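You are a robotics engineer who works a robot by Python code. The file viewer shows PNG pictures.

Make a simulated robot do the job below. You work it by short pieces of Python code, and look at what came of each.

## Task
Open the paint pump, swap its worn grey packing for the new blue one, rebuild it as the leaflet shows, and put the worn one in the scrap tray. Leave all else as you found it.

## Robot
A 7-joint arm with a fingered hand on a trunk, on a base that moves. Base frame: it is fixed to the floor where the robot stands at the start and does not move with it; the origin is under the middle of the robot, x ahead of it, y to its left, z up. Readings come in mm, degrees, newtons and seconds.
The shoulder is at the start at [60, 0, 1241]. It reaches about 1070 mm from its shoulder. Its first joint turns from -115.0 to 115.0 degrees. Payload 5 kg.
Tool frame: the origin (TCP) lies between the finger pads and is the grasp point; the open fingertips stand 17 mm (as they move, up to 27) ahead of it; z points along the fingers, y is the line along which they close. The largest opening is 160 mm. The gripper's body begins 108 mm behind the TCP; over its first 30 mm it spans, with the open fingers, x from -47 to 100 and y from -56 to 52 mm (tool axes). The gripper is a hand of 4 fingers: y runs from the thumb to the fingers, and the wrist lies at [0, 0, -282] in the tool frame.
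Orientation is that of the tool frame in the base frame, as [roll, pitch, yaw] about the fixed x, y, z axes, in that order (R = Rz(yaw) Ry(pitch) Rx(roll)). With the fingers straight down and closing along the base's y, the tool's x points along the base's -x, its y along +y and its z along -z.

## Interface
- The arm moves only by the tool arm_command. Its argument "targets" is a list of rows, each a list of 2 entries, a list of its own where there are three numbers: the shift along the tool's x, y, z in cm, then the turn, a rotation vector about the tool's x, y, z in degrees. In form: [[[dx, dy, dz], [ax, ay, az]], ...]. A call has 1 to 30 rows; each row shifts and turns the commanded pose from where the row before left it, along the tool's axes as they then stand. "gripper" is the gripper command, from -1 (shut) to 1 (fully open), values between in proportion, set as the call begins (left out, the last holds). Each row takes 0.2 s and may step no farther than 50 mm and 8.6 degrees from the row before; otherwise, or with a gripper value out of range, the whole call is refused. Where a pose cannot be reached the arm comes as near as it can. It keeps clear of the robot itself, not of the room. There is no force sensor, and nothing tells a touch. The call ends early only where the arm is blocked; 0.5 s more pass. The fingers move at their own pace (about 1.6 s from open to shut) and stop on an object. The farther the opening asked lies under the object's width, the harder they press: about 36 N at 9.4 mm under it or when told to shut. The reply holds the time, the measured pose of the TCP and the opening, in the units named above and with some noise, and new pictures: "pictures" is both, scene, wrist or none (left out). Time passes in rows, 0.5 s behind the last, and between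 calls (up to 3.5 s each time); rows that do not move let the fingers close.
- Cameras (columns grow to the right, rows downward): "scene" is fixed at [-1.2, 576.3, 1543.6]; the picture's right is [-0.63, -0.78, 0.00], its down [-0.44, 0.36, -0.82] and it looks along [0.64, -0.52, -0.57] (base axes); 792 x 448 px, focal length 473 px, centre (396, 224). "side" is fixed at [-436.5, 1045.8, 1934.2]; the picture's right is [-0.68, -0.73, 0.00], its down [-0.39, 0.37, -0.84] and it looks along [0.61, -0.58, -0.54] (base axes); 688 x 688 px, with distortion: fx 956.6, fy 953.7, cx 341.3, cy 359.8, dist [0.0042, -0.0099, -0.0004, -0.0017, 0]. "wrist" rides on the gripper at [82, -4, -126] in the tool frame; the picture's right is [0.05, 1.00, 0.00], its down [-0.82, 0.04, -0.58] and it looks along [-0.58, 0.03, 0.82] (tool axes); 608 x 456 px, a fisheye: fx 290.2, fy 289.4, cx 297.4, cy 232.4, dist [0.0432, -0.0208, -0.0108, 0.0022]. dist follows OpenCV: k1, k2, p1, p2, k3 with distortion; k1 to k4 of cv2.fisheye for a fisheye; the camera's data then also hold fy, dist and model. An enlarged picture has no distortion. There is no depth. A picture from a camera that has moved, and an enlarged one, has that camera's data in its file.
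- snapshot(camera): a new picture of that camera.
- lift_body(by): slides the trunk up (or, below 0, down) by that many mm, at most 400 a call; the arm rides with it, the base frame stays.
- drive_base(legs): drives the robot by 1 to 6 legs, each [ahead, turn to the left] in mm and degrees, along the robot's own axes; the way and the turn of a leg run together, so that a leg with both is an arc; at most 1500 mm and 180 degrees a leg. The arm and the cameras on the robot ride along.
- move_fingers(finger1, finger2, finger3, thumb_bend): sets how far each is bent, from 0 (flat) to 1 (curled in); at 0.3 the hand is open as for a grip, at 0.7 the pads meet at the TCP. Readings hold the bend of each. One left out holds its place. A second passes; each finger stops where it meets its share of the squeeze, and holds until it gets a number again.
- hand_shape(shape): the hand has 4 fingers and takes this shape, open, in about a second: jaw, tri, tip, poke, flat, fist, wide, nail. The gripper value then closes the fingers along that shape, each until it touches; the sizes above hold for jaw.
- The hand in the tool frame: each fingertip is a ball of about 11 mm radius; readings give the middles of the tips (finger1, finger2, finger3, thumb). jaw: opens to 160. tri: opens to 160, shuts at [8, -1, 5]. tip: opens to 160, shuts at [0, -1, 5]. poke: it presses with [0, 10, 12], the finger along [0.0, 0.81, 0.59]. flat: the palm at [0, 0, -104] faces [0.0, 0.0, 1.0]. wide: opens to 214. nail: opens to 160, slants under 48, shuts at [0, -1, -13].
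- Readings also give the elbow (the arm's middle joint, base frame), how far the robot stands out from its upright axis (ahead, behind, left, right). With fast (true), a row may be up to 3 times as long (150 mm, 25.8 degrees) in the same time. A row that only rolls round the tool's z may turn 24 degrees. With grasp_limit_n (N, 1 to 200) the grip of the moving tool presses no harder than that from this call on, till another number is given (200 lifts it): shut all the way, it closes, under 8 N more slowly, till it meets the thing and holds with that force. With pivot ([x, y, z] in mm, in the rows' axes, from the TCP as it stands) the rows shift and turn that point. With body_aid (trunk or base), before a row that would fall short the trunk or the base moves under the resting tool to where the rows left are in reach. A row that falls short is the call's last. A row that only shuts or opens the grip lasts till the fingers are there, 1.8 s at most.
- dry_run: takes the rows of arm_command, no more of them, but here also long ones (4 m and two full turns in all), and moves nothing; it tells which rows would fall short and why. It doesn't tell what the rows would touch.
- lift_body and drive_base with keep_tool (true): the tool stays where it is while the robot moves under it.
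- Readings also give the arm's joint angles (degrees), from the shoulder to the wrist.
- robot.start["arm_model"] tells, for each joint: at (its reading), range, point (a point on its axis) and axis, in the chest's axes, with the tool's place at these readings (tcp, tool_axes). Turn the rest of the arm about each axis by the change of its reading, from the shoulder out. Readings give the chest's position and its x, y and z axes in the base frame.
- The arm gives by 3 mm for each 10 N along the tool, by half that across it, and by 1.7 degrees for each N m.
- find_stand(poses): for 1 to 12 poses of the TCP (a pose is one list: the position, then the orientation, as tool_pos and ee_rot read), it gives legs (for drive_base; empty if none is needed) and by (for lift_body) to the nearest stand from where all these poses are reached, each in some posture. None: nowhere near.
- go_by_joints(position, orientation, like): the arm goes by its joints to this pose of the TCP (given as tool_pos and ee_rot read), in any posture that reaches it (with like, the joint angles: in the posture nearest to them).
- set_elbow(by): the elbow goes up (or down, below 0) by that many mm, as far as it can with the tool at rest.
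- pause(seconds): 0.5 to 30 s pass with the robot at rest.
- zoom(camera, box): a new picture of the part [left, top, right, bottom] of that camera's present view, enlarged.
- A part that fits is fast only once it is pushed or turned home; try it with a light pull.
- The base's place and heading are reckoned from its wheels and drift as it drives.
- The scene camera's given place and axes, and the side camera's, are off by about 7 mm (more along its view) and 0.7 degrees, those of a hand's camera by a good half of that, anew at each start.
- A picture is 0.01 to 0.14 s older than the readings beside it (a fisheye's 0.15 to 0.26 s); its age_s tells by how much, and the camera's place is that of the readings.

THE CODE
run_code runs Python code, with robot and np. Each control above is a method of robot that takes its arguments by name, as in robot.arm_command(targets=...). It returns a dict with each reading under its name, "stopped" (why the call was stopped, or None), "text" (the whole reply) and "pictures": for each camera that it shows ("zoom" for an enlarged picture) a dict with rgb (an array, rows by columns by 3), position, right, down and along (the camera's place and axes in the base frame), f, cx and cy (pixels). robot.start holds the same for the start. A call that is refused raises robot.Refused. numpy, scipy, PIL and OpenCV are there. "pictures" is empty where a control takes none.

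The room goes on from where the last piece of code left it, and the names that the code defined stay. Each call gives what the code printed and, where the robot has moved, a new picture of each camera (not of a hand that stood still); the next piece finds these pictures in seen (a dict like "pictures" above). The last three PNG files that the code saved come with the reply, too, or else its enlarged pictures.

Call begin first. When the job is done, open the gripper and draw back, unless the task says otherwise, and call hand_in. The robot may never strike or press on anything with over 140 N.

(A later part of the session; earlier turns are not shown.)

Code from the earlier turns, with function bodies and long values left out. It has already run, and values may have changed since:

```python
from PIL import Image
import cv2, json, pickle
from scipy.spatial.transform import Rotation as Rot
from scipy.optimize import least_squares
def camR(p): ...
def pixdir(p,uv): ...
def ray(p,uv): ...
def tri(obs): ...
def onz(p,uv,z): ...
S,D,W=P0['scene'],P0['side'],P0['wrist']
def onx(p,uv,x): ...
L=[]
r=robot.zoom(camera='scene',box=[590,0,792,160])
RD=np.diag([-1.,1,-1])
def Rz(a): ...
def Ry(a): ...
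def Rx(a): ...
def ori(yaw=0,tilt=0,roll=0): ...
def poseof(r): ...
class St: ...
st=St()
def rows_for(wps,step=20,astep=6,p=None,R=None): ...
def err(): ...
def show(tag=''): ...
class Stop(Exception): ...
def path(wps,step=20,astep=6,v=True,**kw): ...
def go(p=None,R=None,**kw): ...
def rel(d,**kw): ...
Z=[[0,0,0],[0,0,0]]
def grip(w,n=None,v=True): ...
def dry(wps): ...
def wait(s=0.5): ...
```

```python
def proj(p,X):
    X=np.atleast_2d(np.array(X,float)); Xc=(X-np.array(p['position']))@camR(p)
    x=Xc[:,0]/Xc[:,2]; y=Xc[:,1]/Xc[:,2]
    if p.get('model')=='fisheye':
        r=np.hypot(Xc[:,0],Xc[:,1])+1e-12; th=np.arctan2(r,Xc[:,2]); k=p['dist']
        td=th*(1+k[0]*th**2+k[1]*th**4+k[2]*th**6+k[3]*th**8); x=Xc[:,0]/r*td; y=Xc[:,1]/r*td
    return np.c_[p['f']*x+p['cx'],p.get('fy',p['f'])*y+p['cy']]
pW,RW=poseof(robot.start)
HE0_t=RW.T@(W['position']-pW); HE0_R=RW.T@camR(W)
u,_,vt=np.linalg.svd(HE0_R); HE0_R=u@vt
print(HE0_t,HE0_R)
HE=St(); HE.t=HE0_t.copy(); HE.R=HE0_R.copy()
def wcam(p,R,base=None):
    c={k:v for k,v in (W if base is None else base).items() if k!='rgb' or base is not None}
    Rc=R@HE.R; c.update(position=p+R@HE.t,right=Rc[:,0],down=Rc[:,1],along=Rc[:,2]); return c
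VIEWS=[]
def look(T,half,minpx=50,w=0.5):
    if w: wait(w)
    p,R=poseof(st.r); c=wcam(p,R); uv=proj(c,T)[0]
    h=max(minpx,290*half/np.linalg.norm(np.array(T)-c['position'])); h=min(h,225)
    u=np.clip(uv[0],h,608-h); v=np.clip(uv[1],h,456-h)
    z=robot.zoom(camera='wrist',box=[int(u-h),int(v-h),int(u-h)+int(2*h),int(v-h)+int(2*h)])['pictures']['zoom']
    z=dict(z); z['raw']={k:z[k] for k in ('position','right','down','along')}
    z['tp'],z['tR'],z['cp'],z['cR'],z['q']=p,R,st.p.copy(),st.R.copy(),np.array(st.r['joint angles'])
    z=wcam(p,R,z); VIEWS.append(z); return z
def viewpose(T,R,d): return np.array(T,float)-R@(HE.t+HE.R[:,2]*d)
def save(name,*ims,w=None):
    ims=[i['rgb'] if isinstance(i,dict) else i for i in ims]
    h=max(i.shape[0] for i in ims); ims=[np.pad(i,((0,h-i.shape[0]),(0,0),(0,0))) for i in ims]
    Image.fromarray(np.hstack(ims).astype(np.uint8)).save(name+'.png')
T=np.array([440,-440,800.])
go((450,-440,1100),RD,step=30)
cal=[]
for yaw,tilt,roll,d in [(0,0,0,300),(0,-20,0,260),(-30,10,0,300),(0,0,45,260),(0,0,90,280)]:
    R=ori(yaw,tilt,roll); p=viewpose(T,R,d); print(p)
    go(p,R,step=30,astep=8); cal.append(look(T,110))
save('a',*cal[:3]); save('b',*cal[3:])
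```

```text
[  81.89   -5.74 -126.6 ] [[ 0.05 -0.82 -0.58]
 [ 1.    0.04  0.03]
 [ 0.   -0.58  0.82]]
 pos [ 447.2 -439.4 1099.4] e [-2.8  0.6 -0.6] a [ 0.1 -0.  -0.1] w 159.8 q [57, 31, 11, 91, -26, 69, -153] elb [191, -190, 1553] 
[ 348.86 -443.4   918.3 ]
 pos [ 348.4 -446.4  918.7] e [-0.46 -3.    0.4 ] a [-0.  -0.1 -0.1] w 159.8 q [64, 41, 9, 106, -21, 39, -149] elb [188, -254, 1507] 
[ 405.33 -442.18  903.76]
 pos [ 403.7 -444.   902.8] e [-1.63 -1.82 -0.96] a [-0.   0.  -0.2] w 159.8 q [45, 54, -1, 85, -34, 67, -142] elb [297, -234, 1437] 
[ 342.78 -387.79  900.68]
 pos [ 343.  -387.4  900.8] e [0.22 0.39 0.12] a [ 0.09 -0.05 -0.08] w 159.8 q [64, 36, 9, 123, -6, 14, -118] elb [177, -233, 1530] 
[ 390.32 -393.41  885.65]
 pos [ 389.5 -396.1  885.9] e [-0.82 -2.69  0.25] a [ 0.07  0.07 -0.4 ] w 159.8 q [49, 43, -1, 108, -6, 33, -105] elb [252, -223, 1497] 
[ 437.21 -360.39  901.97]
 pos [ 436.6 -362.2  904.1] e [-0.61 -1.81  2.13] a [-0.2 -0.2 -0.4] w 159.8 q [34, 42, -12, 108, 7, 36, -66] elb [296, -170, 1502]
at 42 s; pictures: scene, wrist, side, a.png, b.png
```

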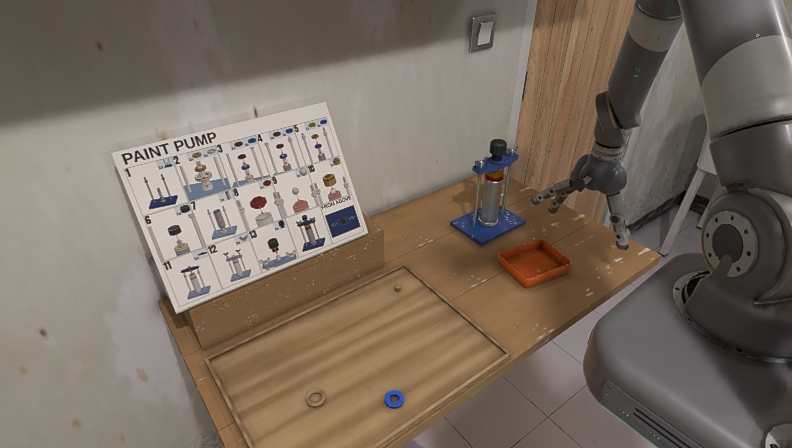

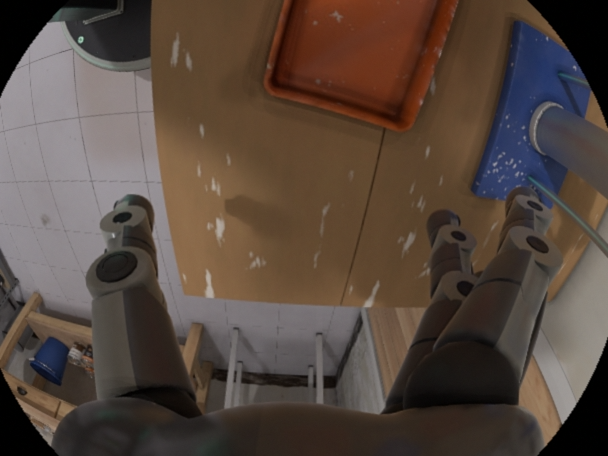

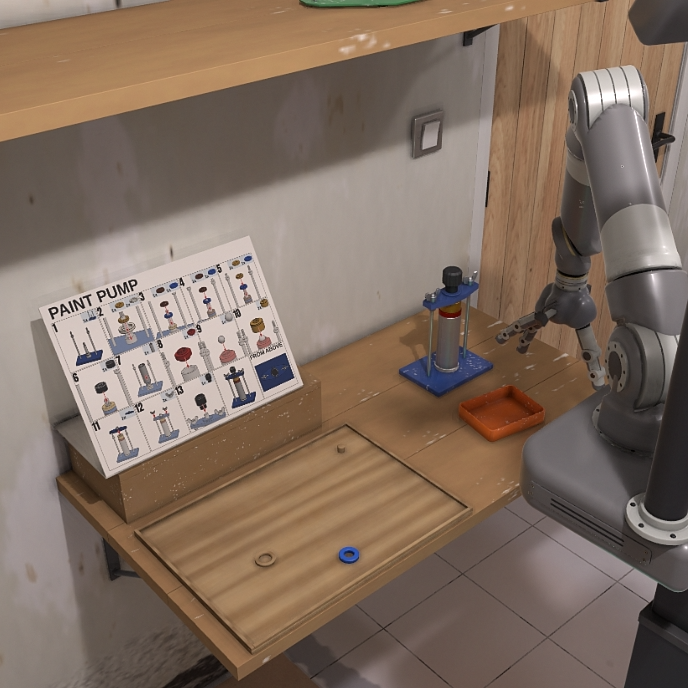

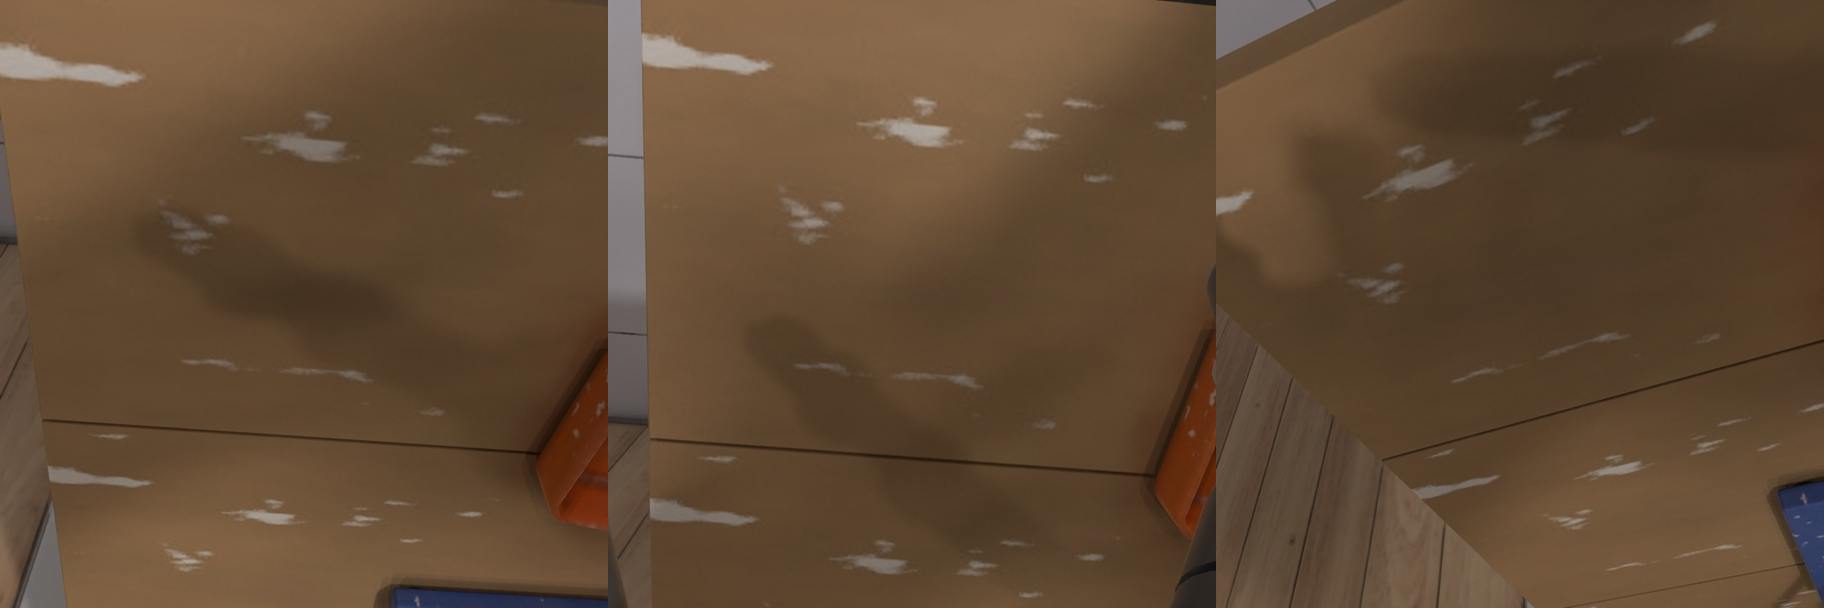

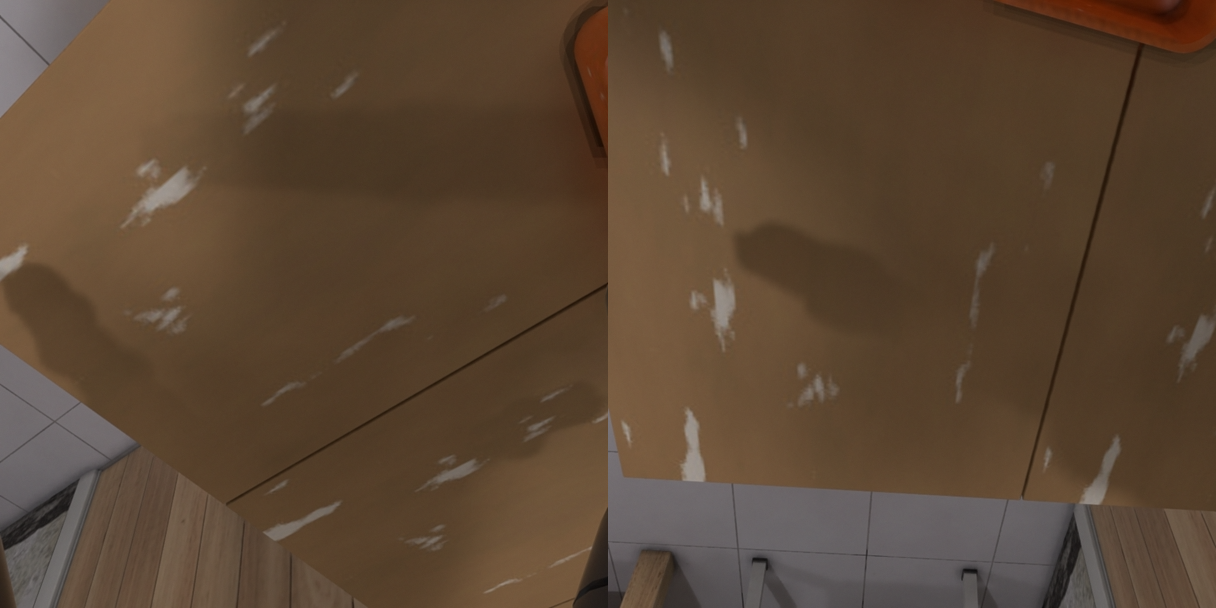

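```python
show('now'); wait(2); show('after 2s')
for yaw,tilt,roll,d in [(0,0,135,300),(0,0,180,280),(0,25,180,260),(-30,35,180,300),(-30,20,150,250)]:
    R=ori(yaw,tilt,roll); p=viewpose(T,R,d); print(p)
    go(p,R,step=30,astep=8); cal.append(look(T,110)); show('   ')
save('a',*cal[5:8]); save('b',*cal[8:])
```

```text
now pos [ 437.  -362.4  903.7] e [-0.21 -2.01  1.73] a [-0.2 -0.2 -0.3] w 159.8 q [34, 42, -12, 108, 7, 36, -66] elb [296, -170, 1502] 
after 2s pos [ 437.  -362.3  903.7] e [-0.21 -1.91  1.73] a [-0.2 -0.2 -0.3] w 159.8 q [34, 42, -12, 108, 7, 36, -66] elb [296, -170, 1502] 
[ 502.04 -373.15  918.3 ]
 pos [ 501.9 -373.2  918.5] e [-0.14 -0.05  0.2 ] a [ 0.07  0.07 -0.2 ] w 159.8 q [21, 49, -26, 96, 17, 49, -29] elb [346, -130, 1470] 
    pos [ 501.4 -373.1  918.8] e [-0.64  0.05  0.5 ] a [ 0.07 -0.07 -0.1 ] w 159.8 q [21, 49, -26, 96, 17, 49, -29] elb [346, -130, 1470] 
[ 519.61 -437.21  901.97]
 pos [ 520.8 -440.2  902.7] e [ 1.19 -2.99  0.73] a [-0.  -0.2 -0.2] w 159.8 q [21, 60, -36, 82, 25, 60, 5] elb [377, -145, 1410] 
    pos [ 521.  -440.2  902.8] e [ 1.39 -2.99  0.83] a [-0.1 -0.3 -0.1] w 159.8 q [21, 60, -36, 82, 25, 60, 5] elb [381, -143, 1411] 
[ 465.5  -437.82  906.39]
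 pos [ 466.1 -439.9  906.9] e [ 0.6  -2.08  0.51] a [-0.09 -0.2  -0.24] w 159.8 q [46, 46, -14, 107, 60, 37, -36] elb [264, -224, 1482] 
    pos [ 466.  -440.   906.4] e [ 0.5  -2.18  0.01] a [ 0.18 -0.1  -0.22] w 159.8 q [46, 46, -14, 106, 60, 37, -36] elb [264, -224, 1482] 
[ 447.59 -440.46  949.18]
 pos [ 447.6 -441.4  949.1] e [ 0.01 -0.94 -0.08] a [0.01 0.34 0.09] w 159.8 q [44, 36, -12, 123, 114, 27, -56] elb [240, -189, 1530] 
    pos [ 447.7 -441.8  948.8] e [ 0.11 -1.34 -0.38] a [-0.06  0.38  0.23] w 159.8 q [44, 36, -12, 123, 113, 27, -56] elb [243, -189, 1529] 
[ 476.58 -423.28  890.94]
 pos [ 476.9 -424.8  891.8] e [ 0.32 -1.52  0.86] a [ 0.02 -0.07 -0.16] w 159.8 q [37, 45, -14, 110, 65, 19, -26] elb [295, -186, 1488] 
    pos [ 476.5 -424.6  891. ] e [-0.08 -1.32  0.06] a [ 0.02 -0.17 -0.26] w 159.8 q [37, 45, -14, 110, 65, 19, -26] elb [296, -184, 1488]
at 54 s; pictures: scene, wrist, side, a.png, b.png
```

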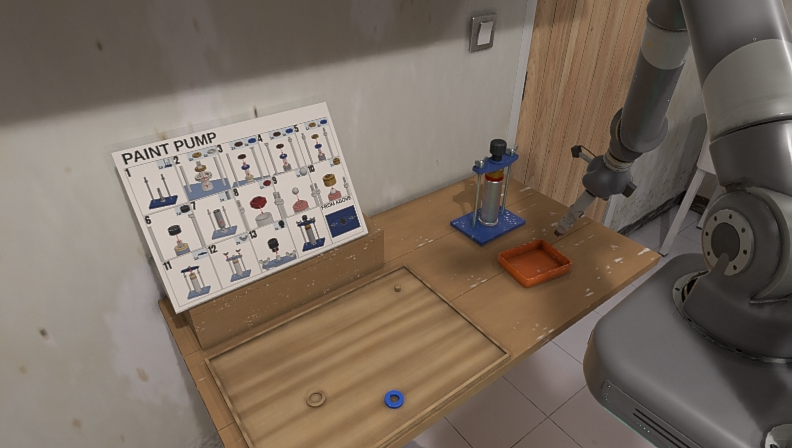

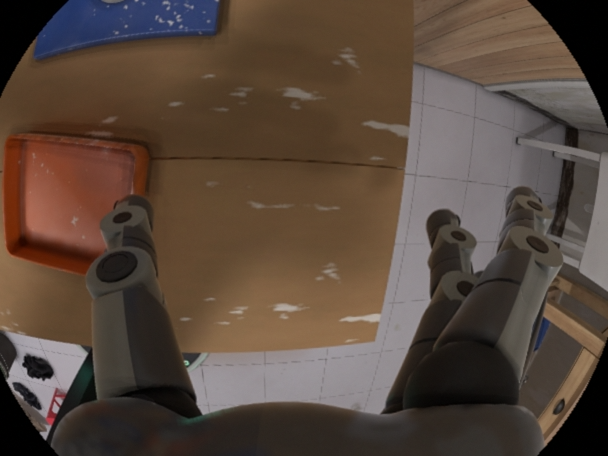

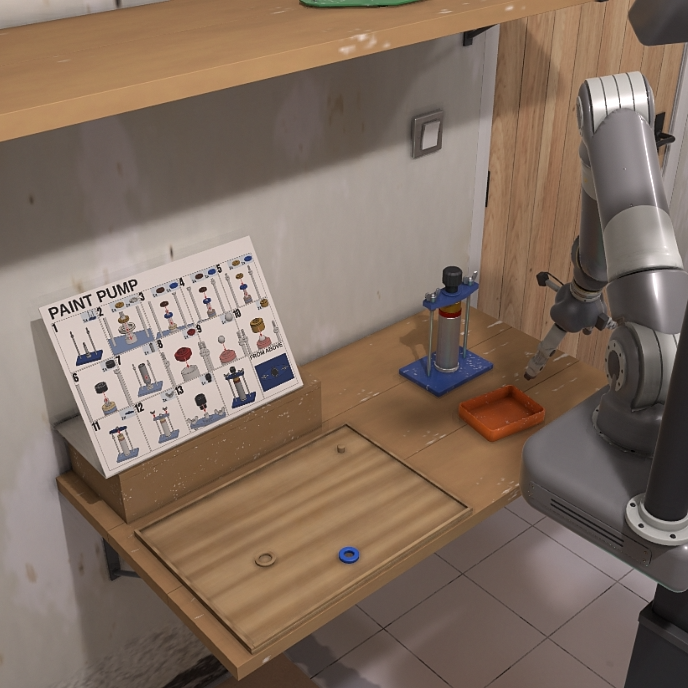

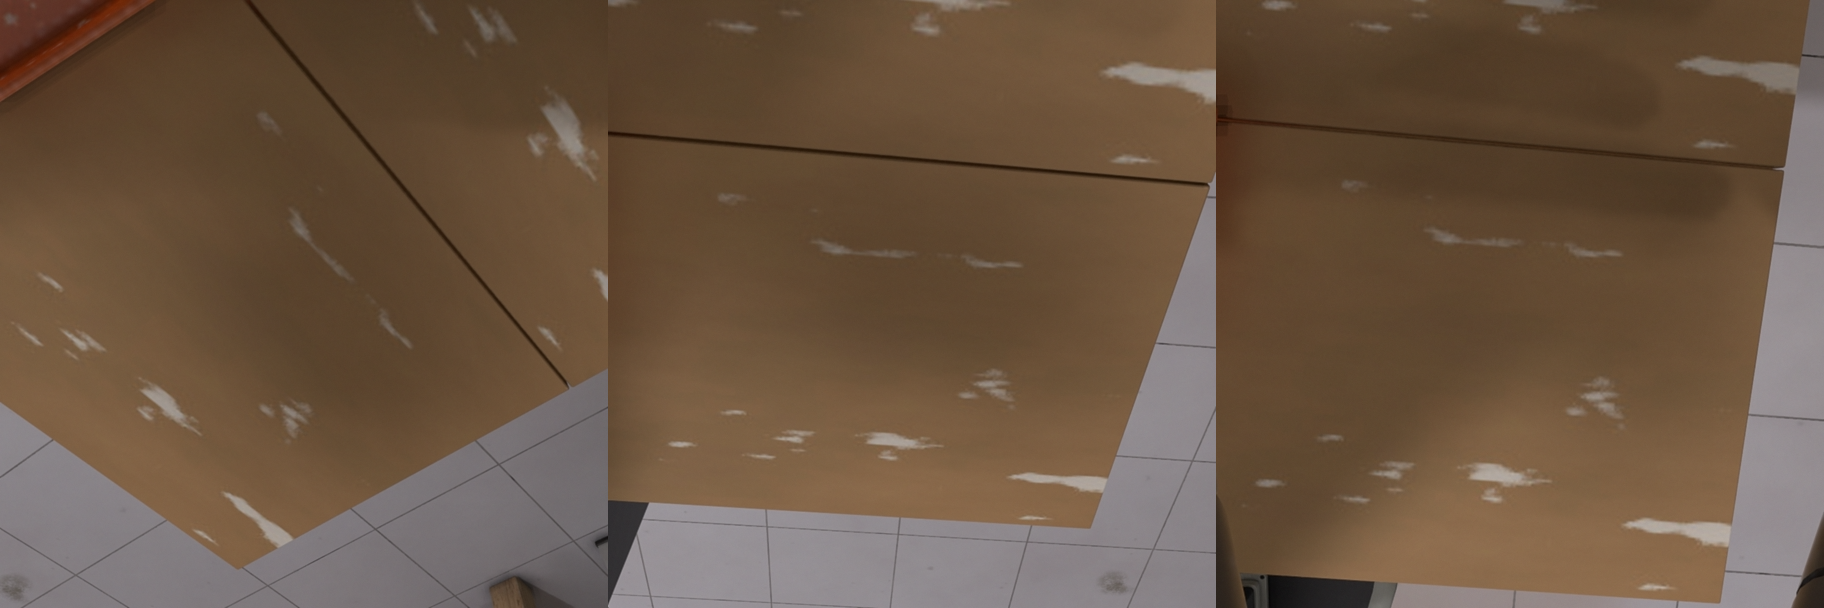

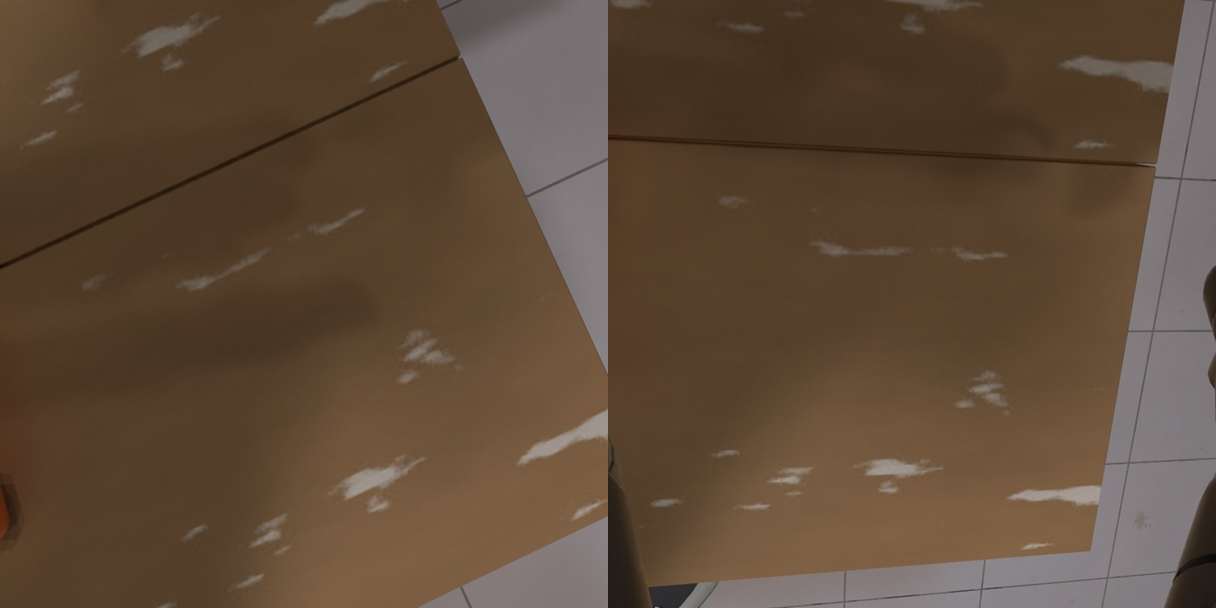

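```python
def rect(c,z,x0,x1,y0,y1,res=0.25):
    xs=np.arange(x0,x1,res); ys=np.arange(y0,y1,res)
    G=np.stack(np.meshgrid(xs,ys,indexing='ij'),-1).reshape(-1,2)
    uv=proj(c,np.c_[G,np.full(len(G),z)]).reshape(len(xs),len(ys),2).astype(np.float32)-0.5*PIXOFF
    return cv2.remap(np.ascontiguousarray(c['rgb']),uv[...,0],uv[...,1],cv2.INTER_CUBIC,borderValue=0)
PIXOFF=0
x0,x1,y0,y1=320,640,-560,-320;res=0.4
RE=[rect(c,800,x0,x1,y0,y1,res) for c in cal]
def white(im):
    im=im.astype(np.float32); g=np.log(im[...,2]+5); return g-cv2.GaussianBlur(g,(0,0),12)
save('a',*[cv2.resize(i,None,fx=.6,fy=.6) for i in RE[:5]]); save('b',*[cv2.resize(i,None,fx=.6,fy=.6) for i in RE[5:]])
save('c',RE[1])
```

```text
at 54 s; pictures: a.png, b.png, c.png
```

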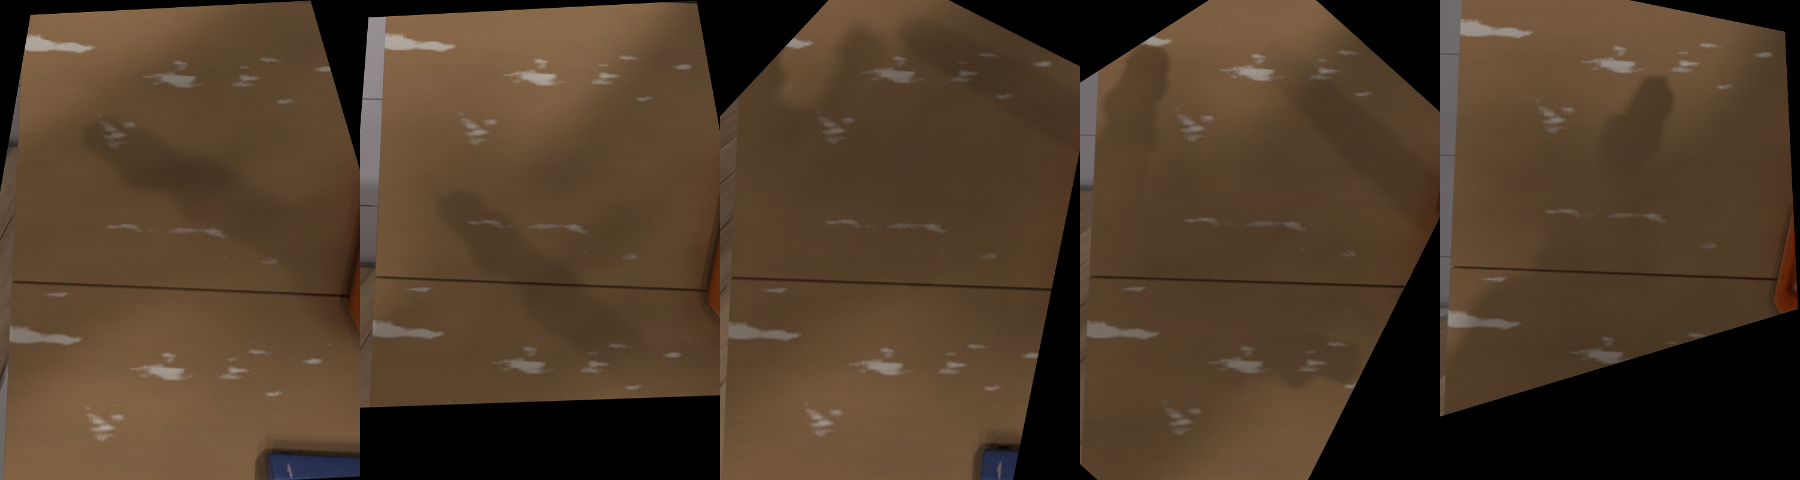

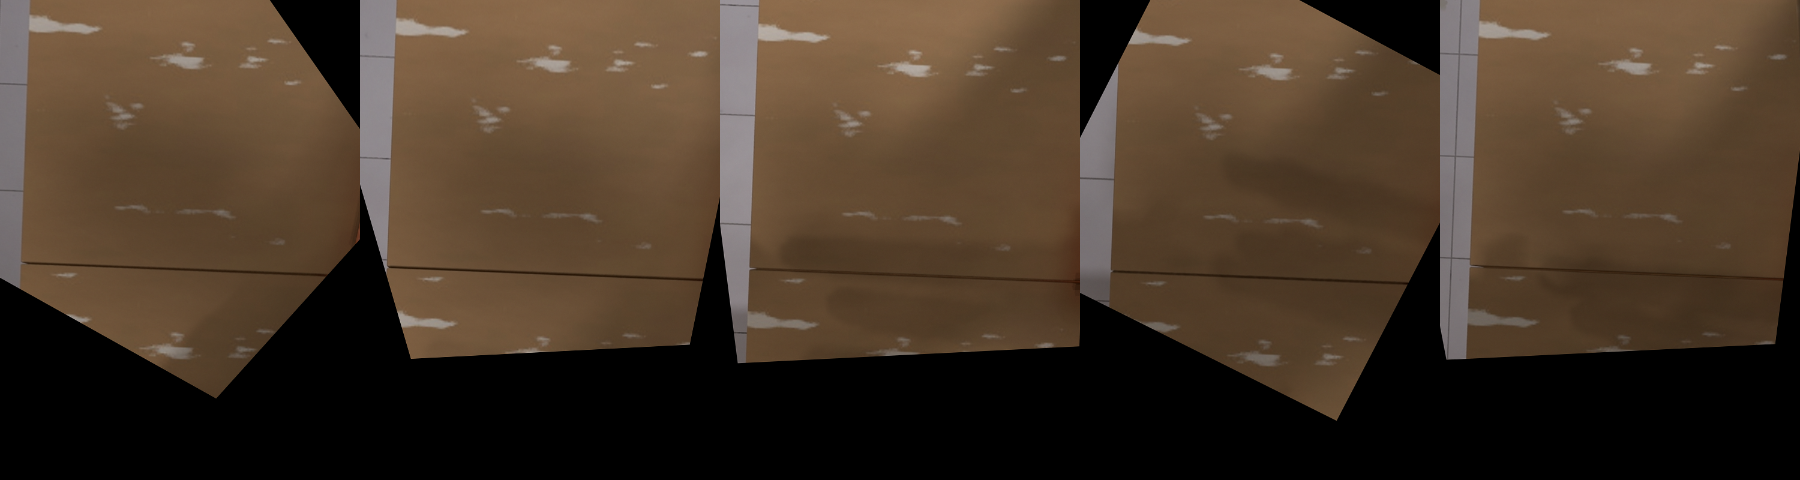

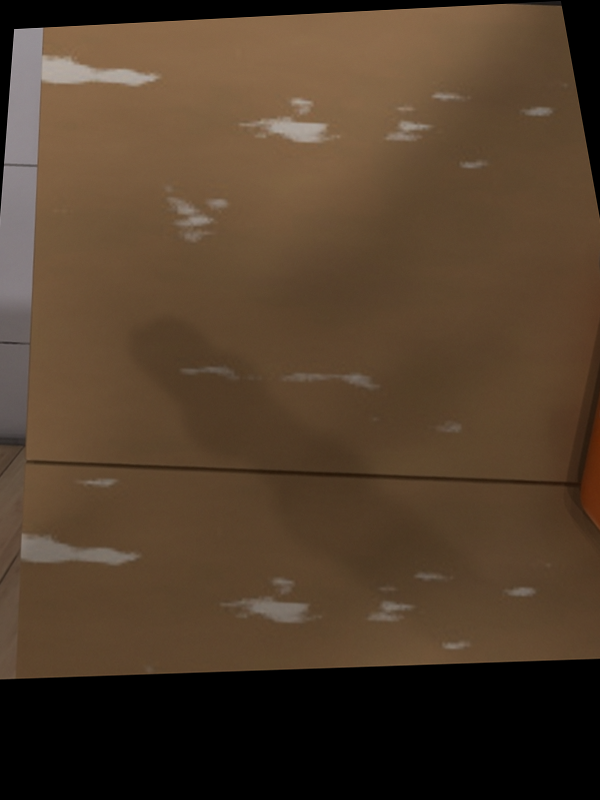

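```python
feat=[(135,76),(298,118),(408,124),(448,97),(538,111),(473,164),(198,215),(208,371),(355,381),(449,427),(98,484),(115,555),(278,596),(390,603),(430,577),(520,592)]
Wh=[white(i) for i in RE]
def match(ref,im,c,hw,guess,sr):
    u,v=c; t=ref[v-hw:v+hw+1,u-hw-8:u+hw+9]
    gu,gv=int(u+guess[0]),int(v+guess[1])
    a,b=gv-hw-sr,gu-hw-8-sr
    if a<0 or b<0: return None
    s=im[a:gv+hw+sr+1,b:gu+hw+8+sr+1]
    m=cv2.matchTemplate(s,t,cv2.TM_CCOEFF_NORMED); _,mx,_,(i,j)=cv2.minMaxLoc(m)
    if i in(0,m.shape[1]-1) or j in (0,m.shape[0]-1): return None
    di=0.5*(m[j,i-1]-m[j,i+1])/(m[j,i-1]-2*m[j,i]+m[j,i+1]); dj=0.5*(m[j-1,i]-m[j+1,i])/(m[j-1,i]-2*m[j,i]+m[j+1,i])
    return np.array([b+i+di+hw+8,a+j+dj+hw]),mx
obs=[]
for k in range(10):
    g=match(Wh[1],Wh[k],feat[1],25,(0,0),40)[0]-feat[1]; n=0
    for j,f in enumerate(feat):
        m=match(Wh[1],Wh[k],f,20 if j in(1,2,6,12,13) else 13,g,14)
        if m is None or m[1]<0.88: continue
        u,v=m[0]
        if RE[k][int(v)-18:int(v)+18,int(u)-25:int(u)+25].sum(-1).min()<10: continue
        obs.append((k,j,proj(cal[k],[x0+v*res,y0+u*res,800])[0])); n+=1
    print(k,g,n)
def fitHE(sp=0.3,sa=0.06,key='t'):
    nf=len(feat)
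    def f(x,full=False):
        t=HE0_t+x[:3]; Rh=HE0_R@Rot.from_rotvec(x[3:6],degrees=True).as_matrix(); z=x[6]
        XY=x[7:7+2*nf].reshape(-1,2); dp=x[7+2*nf:].reshape(-1,6); out=[]
        cs=[]
        for k,c in enumerate(cal):
            p=c[key+'p']+dp[k,:3]; R=Rot.from_rotvec(dp[k,3:],degrees=True).as_matrix()@c[key+'R']; cs.append((p+R@t,R@Rh))
        for k,j,uv in obs:
            Xc=(np.r_[XY[j],z]-cs[k][0])@cs[k][1]; c=cal[k]
            out+=list((np.array([c['f']*Xc[0]/Xc[2]+c['cx'],c['f']*Xc[1]/Xc[2]+c['cy']])-uv)/0.4)
        if full: return np.array(out)*0.4,dp
        return np.r_[out,(dp[:,:3]/sp).ravel(),(dp[:,3:]/sa).ravel(),x[:3]/5,x[3:6]/0.5]
    x=np.r_[np.zeros(6),800,np.array([[x0+v*res,y0+u*res] for u,v in feat]).ravel(),np.zeros(6*len(cal))]
    s=least_squares(f,x,loss='soft_l1'); e,dp=f(s.x,True)
    cov=np.linalg.pinv(s.jac.T@s.jac)
    print('HE',s.x[:7],'sd',np.sqrt(np.diag(cov))[:7],'rms px',e.std(),'cost',s.cost); print(dp); return s.x
xs=fitHE(); xc=fitHE(key='c')
print(np.array([c['tp']-c['cp'] for c in cal]))
```

```text
0 [-0.74  3.36] 15
1 [0. 0.] 16
2 [-2.35 -4.29] 13
3 [-3.9  -7.91] 12
4 [ -1.96 -21.04] 13
5 [ 11.78 -27.76] 10
6 [ 23.24 -22.26] 12
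7 [ 23.89 -14.35] 12
8 [25.9  -8.97] 12
9 [ 24.93 -17.92] 12
HE [  3.86   5.35  -3.28   0.4   -0.13   0.12 801.1 ] sd [1.41 0.48 2.14 0.04 0.09 0.16 0.75] rms px 0.11668518866456803 cost 36.04742285805648
[[-0.09  0.5  -0.48  0.01  0.01  0.05]
 [ 0.35  0.06  0.53 -0.01 -0.   -0.08]
 [ 0.03 -0.53  0.4  -0.04 -0.06 -0.02]
 [-0.22 -0.56 -0.98  0.02  0.04 -0.13]
 [ 0.    0.58 -0.56  0.03  0.01  0.03]
 [ 0.4  -0.23 -0.03 -0.05 -0.04 -0.  ]
 [-0.31  0.21 -0.4   0.04  0.01  0.04]
 [-0.6   0.03  0.32 -0.02  0.01 -0.02]
 [-0.04  0.14  0.68  0.02 -0.02  0.  ]
 [ 0.97 -0.28  0.09  0.01  0.    0.08]]
HE [  3.3    5.45  -2.67   0.36  -0.2    0.37 802.18] sd [1.14 0.51 1.81 0.04 0.1  0.16 0.92] rms px 0.11767674525743815 cost 49.35822413918497
[[ 0.03 -0.29 -0.35 -0.04  0.    0.07]
 [-0.66  0.18 -0.43 -0.01  0.01  0.  ]
 [ 0.67  0.98  0.09  0.02  0.    0.11]
 [-0.01 -0.59  0.58 -0.02 -0.04 -0.09]
 [-0.   -0.16  1.1  -0.08 -0.05 -0.15]
 [-0.46  1.13 -0.03  0.04  0.01 -0.02]
 [ 0.46 -1.02 -0.25 -0.   -0.16  0.05]
 [-0.02 -0.01  0.11 -0.01 -0.02 -0.07]
 [-0.71  0.18 -0.01  0.01  0.08  0.34]
 [ 0.85  0.03 -0.04  0.01 -0.03 -0.03]]
[[-0.36 -2.9   0.5 ]
 [-1.13 -1.72 -1.06]
 [-0.08 -0.11  0.02]
 [-0.12 -1.49  1.55]
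 [-0.21 -2.01  1.73]
 [-0.64  0.05  0.5 ]
 [ 1.39 -2.99  0.83]
 [ 0.5  -2.18  0.01]
 [ 0.11 -1.34 -0.38]
 [-0.08 -1.32  0.06]]
at 54 s; pictures: none, as the robot has not moved
```

```python
def setHE(x): HE.t=HE0_t+x[:3]; HE.R=HE0_R@Rot.from_rotvec(x[3:6],degrees=True).as_matrix()
setHE(xs)
T2=np.array([420,-440,801.])
new=[]
for yaw,tilt,roll,p in [(0,35,180,(400,-440,850)),(0,0,180,(380,-440,870)),(0,35,180,(520,-440,900)),(0,0,90,(430,-470,870)),(0,0,0,(480,-440,870)),(0,0,0,(400,-440,850)),(0,0,0,(420,-440,1050))]:
    R=ori(yaw,tilt,roll)
    go(p,R,step=30,astep=8); new.append(look(T2,100)); 
RE2=[rect(c,801,x0,x1,y0,y1,res) for c in new]
save('a',*[cv2.resize(i,None,fx=.5,fy=.5) for i in RE2])
```

```text
pos [ 399.  -442.3  849.9] e [-1.  -2.3 -0.1] a [-0.25  0.2  -0.07] w 159.8 q [66, 52, -3, 112, 79, 39, -71] elb [196, -302, 1444] 
 pos [ 379.3 -440.3  869.6] e [-0.7 -0.3 -0.4] a [ 0.2 -0.1 -0.1] w 159.8 q [28, 54, -34, 102, 34, 45, -10] elb [343, -175, 1443] 
 pos [ 518.5 -440.7  901.7] e [-1.5 -0.7  1.7] a [ 0.08  0.1  -0.14] w 159.8 q [52, 49, -5, 104, 74, 37, -49] elb [255, -251, 1462] 
 pos [ 426.8 -470.8  871.4] e [-3.2 -0.8  1.4] a [-0.2 -0.1  0.1] w 159.8 q [40, 54, -16, 91, 9, 44, -78] elb [310, -225, 1440] 
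 pos [ 479.4 -441.4  869.3] e [-0.6 -1.4 -0.7] a [-0.2  0.1 -0.1] w 159.8 q [50, 54, 4, 89, -18, 44, -143] elb [278, -253, 1436] 
 pos [ 398.6 -441.5  850.2] e [-1.4 -1.5  0.2] a [-0.3 -0.2 -0.1] w 159.8 q [56, 51, 4, 99, -16, 34, -146] elb [243, -270, 1454] 
 pos [ 420.9 -441.  1050.2] e [ 0.9 -1.   0.2] a [-0.3 -0.1 -0.1] w 159.8 q [55, 32, 6, 97, -20, 60, -154] elb [201, -193, 1547]
at 70 s; pictures: scene, wrist, side
```

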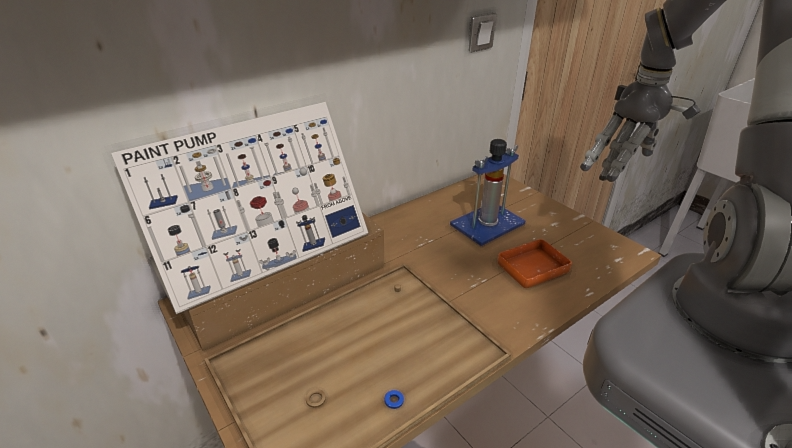

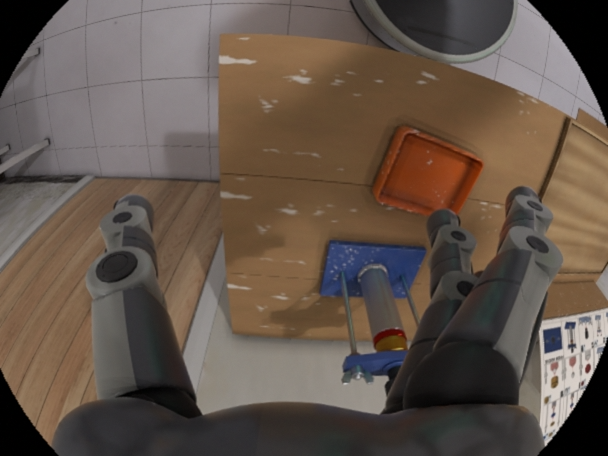

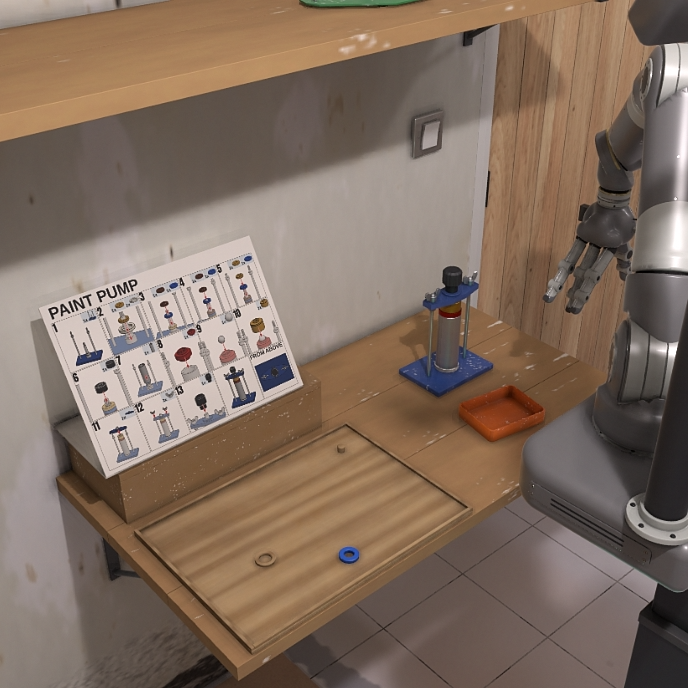

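```python
for c,re_ in zip(new,RE2):
    k=len(cal); cal.append(c); RE.append(re_); Wh.append(white(re_))
    m=match(Wh[1],Wh[k],feat[1],25,(0,0),40); g=m[0]-feat[1]; n=0
    if m[1]<0.8: g=match(Wh[1],Wh[k],feat[6],25,(0,0),40)[0]-feat[6]
    for j,f in enumerate(feat):
        m=match(Wh[1],Wh[k],f,20 if j in(1,2,6,12,13) else 13,g,14)
        if m is None or m[1]<0.88: continue
        u,v=m[0]
        if RE[k][int(v)-18:int(v)+18,int(u)-25:int(u)+25].sum(-1).min()<10: continue
        obs.append((k,j,proj(cal[k],[x0+v*res,y0+u*res,801])[0])); n+=1
    print(k,g,n)
xs=fitHE(0.5,0.06)
setHE(xs); print(HE.t)
```

```text
10 [ 12.47 -11.96] 11
11 [11.37 -7.67] 10
12 [ 10.42 -14.14] 10
13 [ 14.13 -15.07] 11
14 [ 11.97 -10.13] 14
15 [ 15.86 -10.65] 15
16 [ 14.64 -11.14] 10
HE [  3.09   5.4   -1.37   0.38  -0.18   0.19 800.32] sd [0.36 0.32 0.82 0.03 0.06 0.1  0.82] rms px 0.11212597968693885 cost 45.305674243759576
[[-0.17  0.73 -0.72  0.    0.01  0.03]
 [ 0.44  0.21  0.54  0.    0.01 -0.09]
 [-0.05 -0.35  0.31 -0.03 -0.03 -0.03]
 [-0.29 -0.46 -1.08  0.03  0.02 -0.14]
 [ 0.04  0.59 -0.69  0.03  0.01  0.02]
 [ 0.4  -0.46 -0.2  -0.03 -0.03 -0.02]
 [-0.49  0.05 -0.55  0.03  0.01  0.03]
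 [-1.04 -0.12  0.29 -0.04 -0.01 -0.04]
 [-0.57  0.17  0.42  0.01 -0.01 -0.02]
 [ 0.68 -0.33  0.13  0.01  0.01  0.06]
 [ 0.58  0.08  0.16  0.01  0.    0.02]
 [-0.05  0.5   0.63 -0.   -0.01 -0.  ]
 [ 0.11  0.6  -1.13  0.01 -0.02 -0.03]
 [ 1.62 -0.28 -0.85 -0.02 -0.02 -0.03]
 [-0.52  0.66  0.53 -0.   -0.    0.15]
 [ 0.06 -1.14  0.18 -0.02 -0.03  0.03]
 [-0.05 -0.52  0.38 -0.03 -0.01  0.02]]
[  84.98   -0.35 -127.97]
at 70 s; pictures: none, as the robot has not moved
```

```python
PV=[]
Tp=np.array([675,-300,985.])
for yaw,tilt,d in [(40,30,270),(0,35,260),(-40,30,270)]:
    R=ori(yaw,tilt,0); p=viewpose(Tp,R,d); print(p)
    go(p,R,step=30,astep=8); PV.append(look(Tp,75)); PV.append(look((675,-300,840),110,w=0))
save('a',PV[0],PV[2],PV[4]); save('b',PV[1],PV[3],PV[5])
```

```text
[ 597.7  -373.97 1031.3 ]
 pos [ 596.8 -375.3 1034.1] e [-0.9  -1.33  2.8 ] a [-0.26  0.04  0.1 ] w 159.8 q [85, 65, 66, 84, -50, 64, -173] elb [126, -356, 1387] 
[ 574.   -306.71 1018.38]
 pos [ 574.8 -308.1 1019.4] e [ 0.8  -1.39  1.02] a [-0.16 -0.2  -0.32] w 159.8 q [82, 40, 50, 118, -39, 9, -104] elb [126, -265, 1518] 
[ 588.73 -236.72 1031.3 ]
 pos [ 587.8 -237.8 1033.3] e [-0.93 -1.08  2.  ] a [ 0.26 -0.22  0.  ] w 159.8 q [2, 25, -20, 122, -24, 7, -48] elb [254, -20, 1579]
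at 77 s; pictures: scene, wrist, side, a.png, b.png
```

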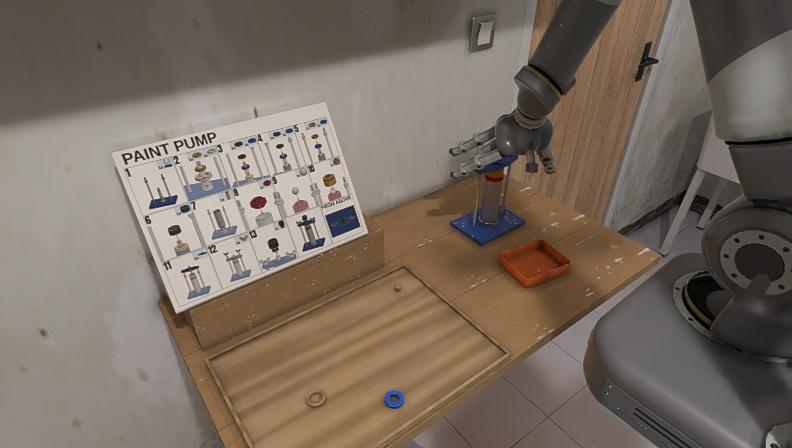

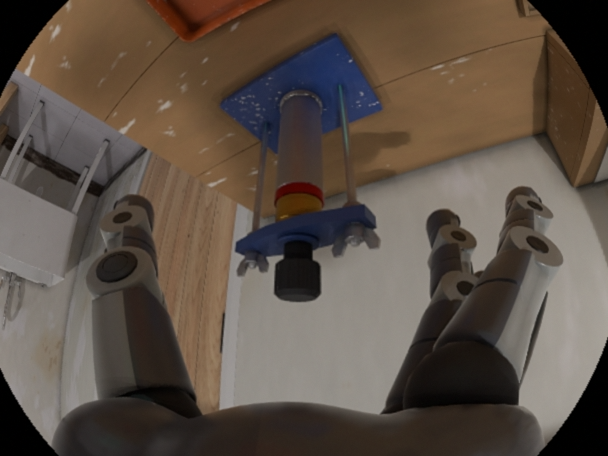

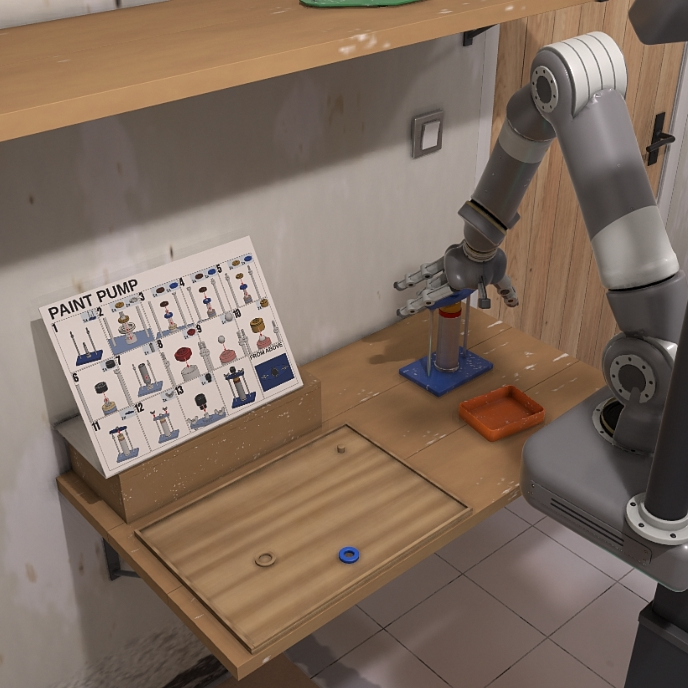

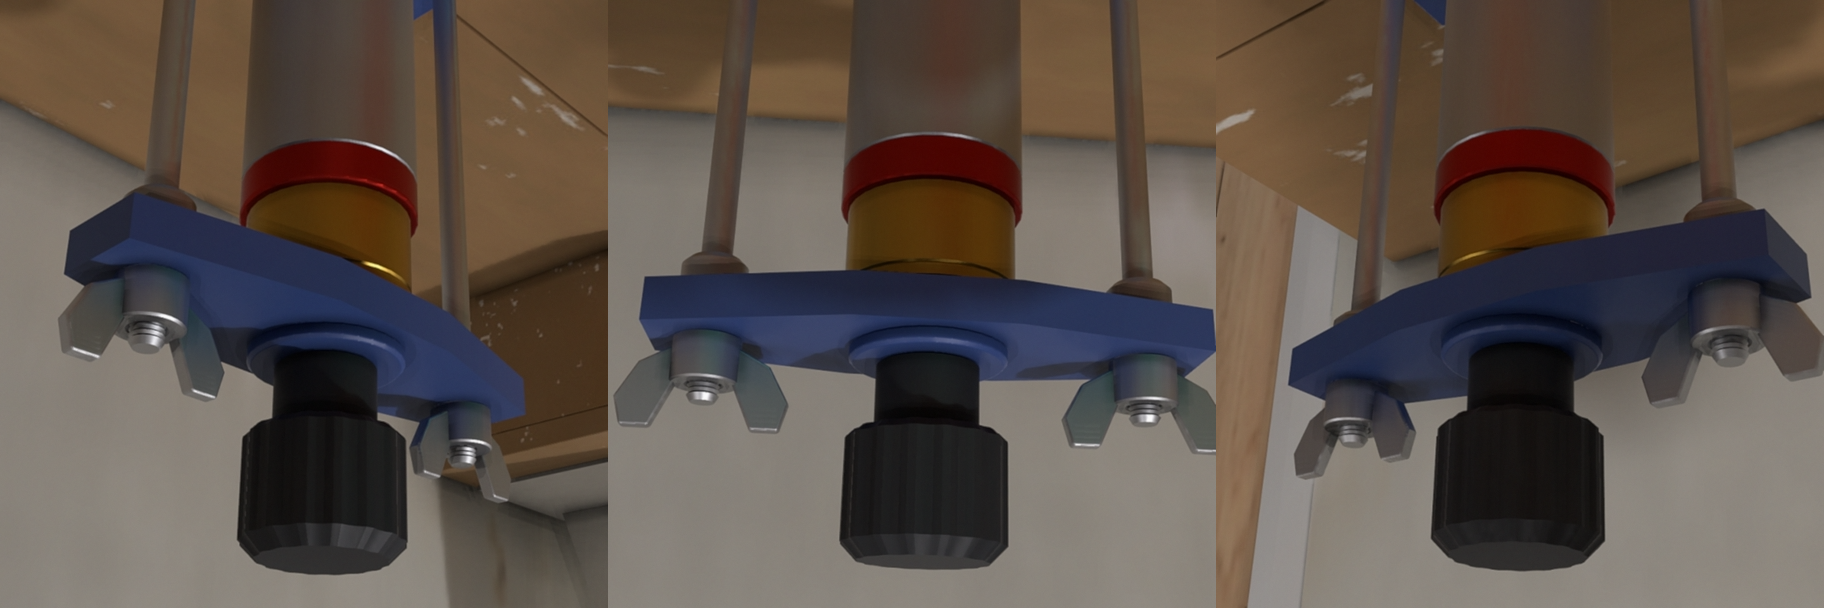

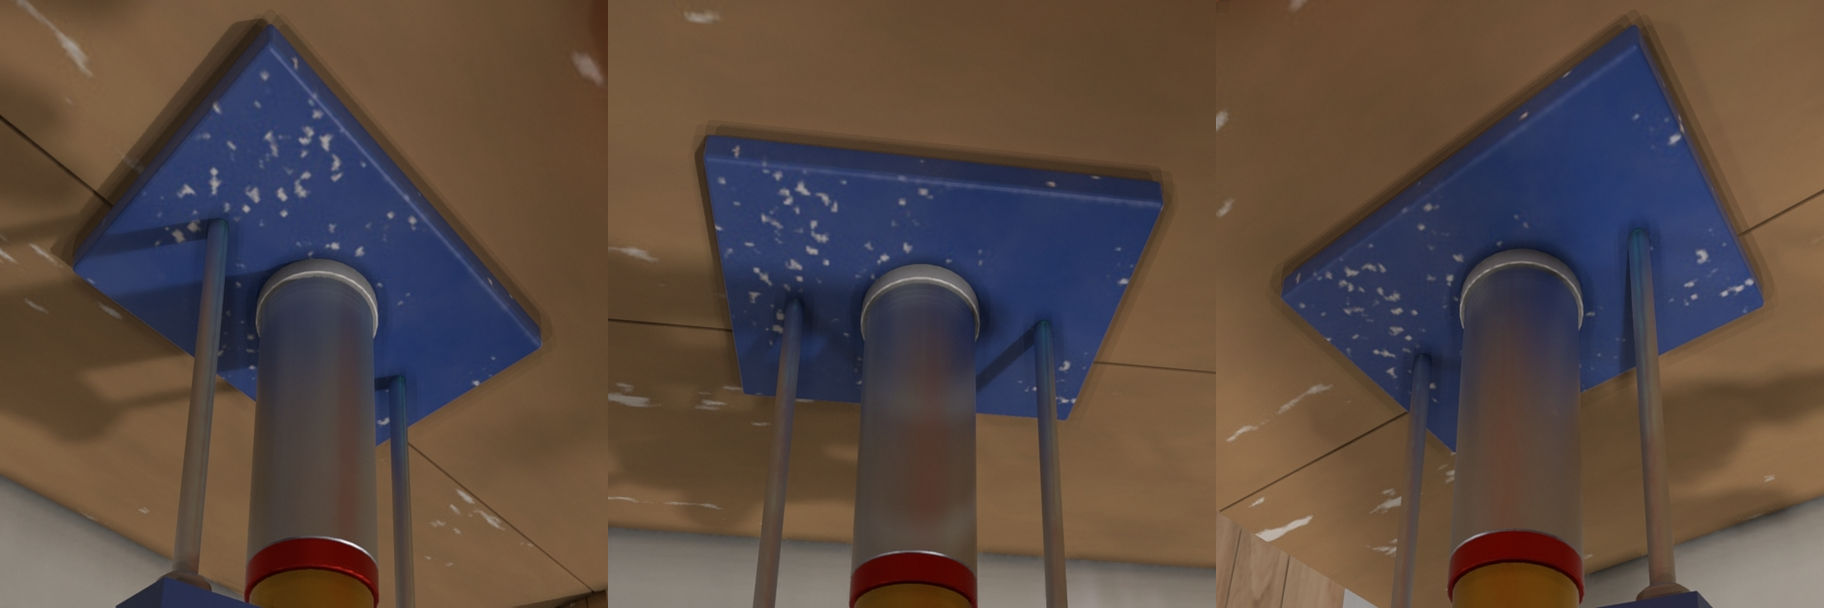

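```python
A,B,C=PV[0],PV[2],PV[4]
for k,v in {'studR':[(147,343),(95,398),(137,441)],'studL':[(463,462),(537,420),(514,357)],'knob':[(322,559),(315,561),(302,556)],
 'yokeRF top':[(130,238),(32,316),(74,384)],'yokeRF bot':[(135,195),(37,277),(76,350)],'yokeLF top':[(523,413),None,(552,254)],'yokeRB top':[(64,273),None,None],
 'wingR outer tip':[(85,355),(26,428),(93,474)],'wingR inner tip':[(203,397),(158,429),(183,458)],'wingL inner':[(428,476),(477,445),(453,402)]}.items():
    o=[(c,u) for c,u in zip((A,B,C),v) if u is not None]
    if len(o)>1: print(k,*tri(o))
A,B,C=PV[1],PV[3],PV[5]
for k,v in {'base RF top':[(272,49),(99,158),(67,295)],'base LF top':[(540,345),(554,205),(423,52)],'base RB':[(76,270),(137,392),(239,451)],'speck':[(331,245),(303,246),(243,258)]}.items():
    print(k,*tri(list(zip((A,B,C),v))))
def prof(c,xy,z0,z1,hw=40,res=0.125,grid=10):
    "picture rectified on the vertical plane through xy that faces the camera"
    d=np.array(xy,float)-c['position'][:2]; d/=np.linalg.norm(d); rgt=np.array([d[1],-d[0],0])
    s=np.arange(-hw,hw,res); z=np.arange(z1,z0,-res)
    X=np.r_[xy,0]+s[None,:,None]*rgt+z[:,None,None]*np.array([0,0,1.])
    uv=proj(c,X.reshape(-1,3)).reshape(len(z),len(s),2).astype(np.float32)
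    im=cv2.remap(np.ascontiguousarray(c['rgb']),uv[...,0],uv[...,1],cv2.INTER_CUBIC)
    im=(255*(im/255.)**0.7).astype(np.uint8); ov=im.copy()
    for g in np.arange(np.ceil(z0/grid)*grid,z1,grid):
        j=int(round((z1-g)/res)); cv2.line(ov,(0,j),(len(s),j),(0,255,0),1); cv2.putText(im,'%d'%g,(2,j-2),0,0.4,(255,255,0),1); cv2.putText(ov,'%d'%g,(2,j-2),0,0.4,(255,255,0),1)
    for g in np.arange(-(hw//grid)*grid,hw,grid):
        i=int(round((g+hw)/res)); cv2.line(ov,(i,0),(i,len(z)),(0,255,0) if g else (255,0,0),1)
    return cv2.addWeighted(im,0.7,ov,0.3,0)
```

```text
studR [ 668.07 -351.   1013.56] [0.1, 0.2, 0.3]
studL [ 672.68 -241.85 1013.73] [0.4, 0.5, 0.2]
knob [ 670.78 -296.48 1050.01] [0.2, 0.4, 0.3]
yokeRF top [ 656.04 -365.25  997.88] [0.4, 0.7, 0.3]
yokeRF bot [ 655.56 -365.34  988.01] [0.3, 0.5, 0.2]
yokeLF top [ 662.22 -226.59  998.2 ] [0.0, 0.0]
wingR outer tip [ 666.91 -366.08 1021.21] [0.1, 0.4, 0.4]
wingR inner tip [ 669.19 -334.87 1020.73] [0.4, 0.8, 0.4]
wingL inner [ 672.45 -257.01 1020.87] [0.6, 0.7, 0.2]
base RF top [ 608.21 -376.15  817.38] [0.3, 0.6, 0.6]
base LF top [ 616.58 -210.42  816.75] [1.0, 0.2, 1.2]
base RB [ 725.12 -381.76  816.88] [0.3, 0.3, 0.3]
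speck [ 646.43 -306.83  808.02] [3.6, 4.5, 3.2]
at 77 s; pictures: none, as the robot has not moved
```

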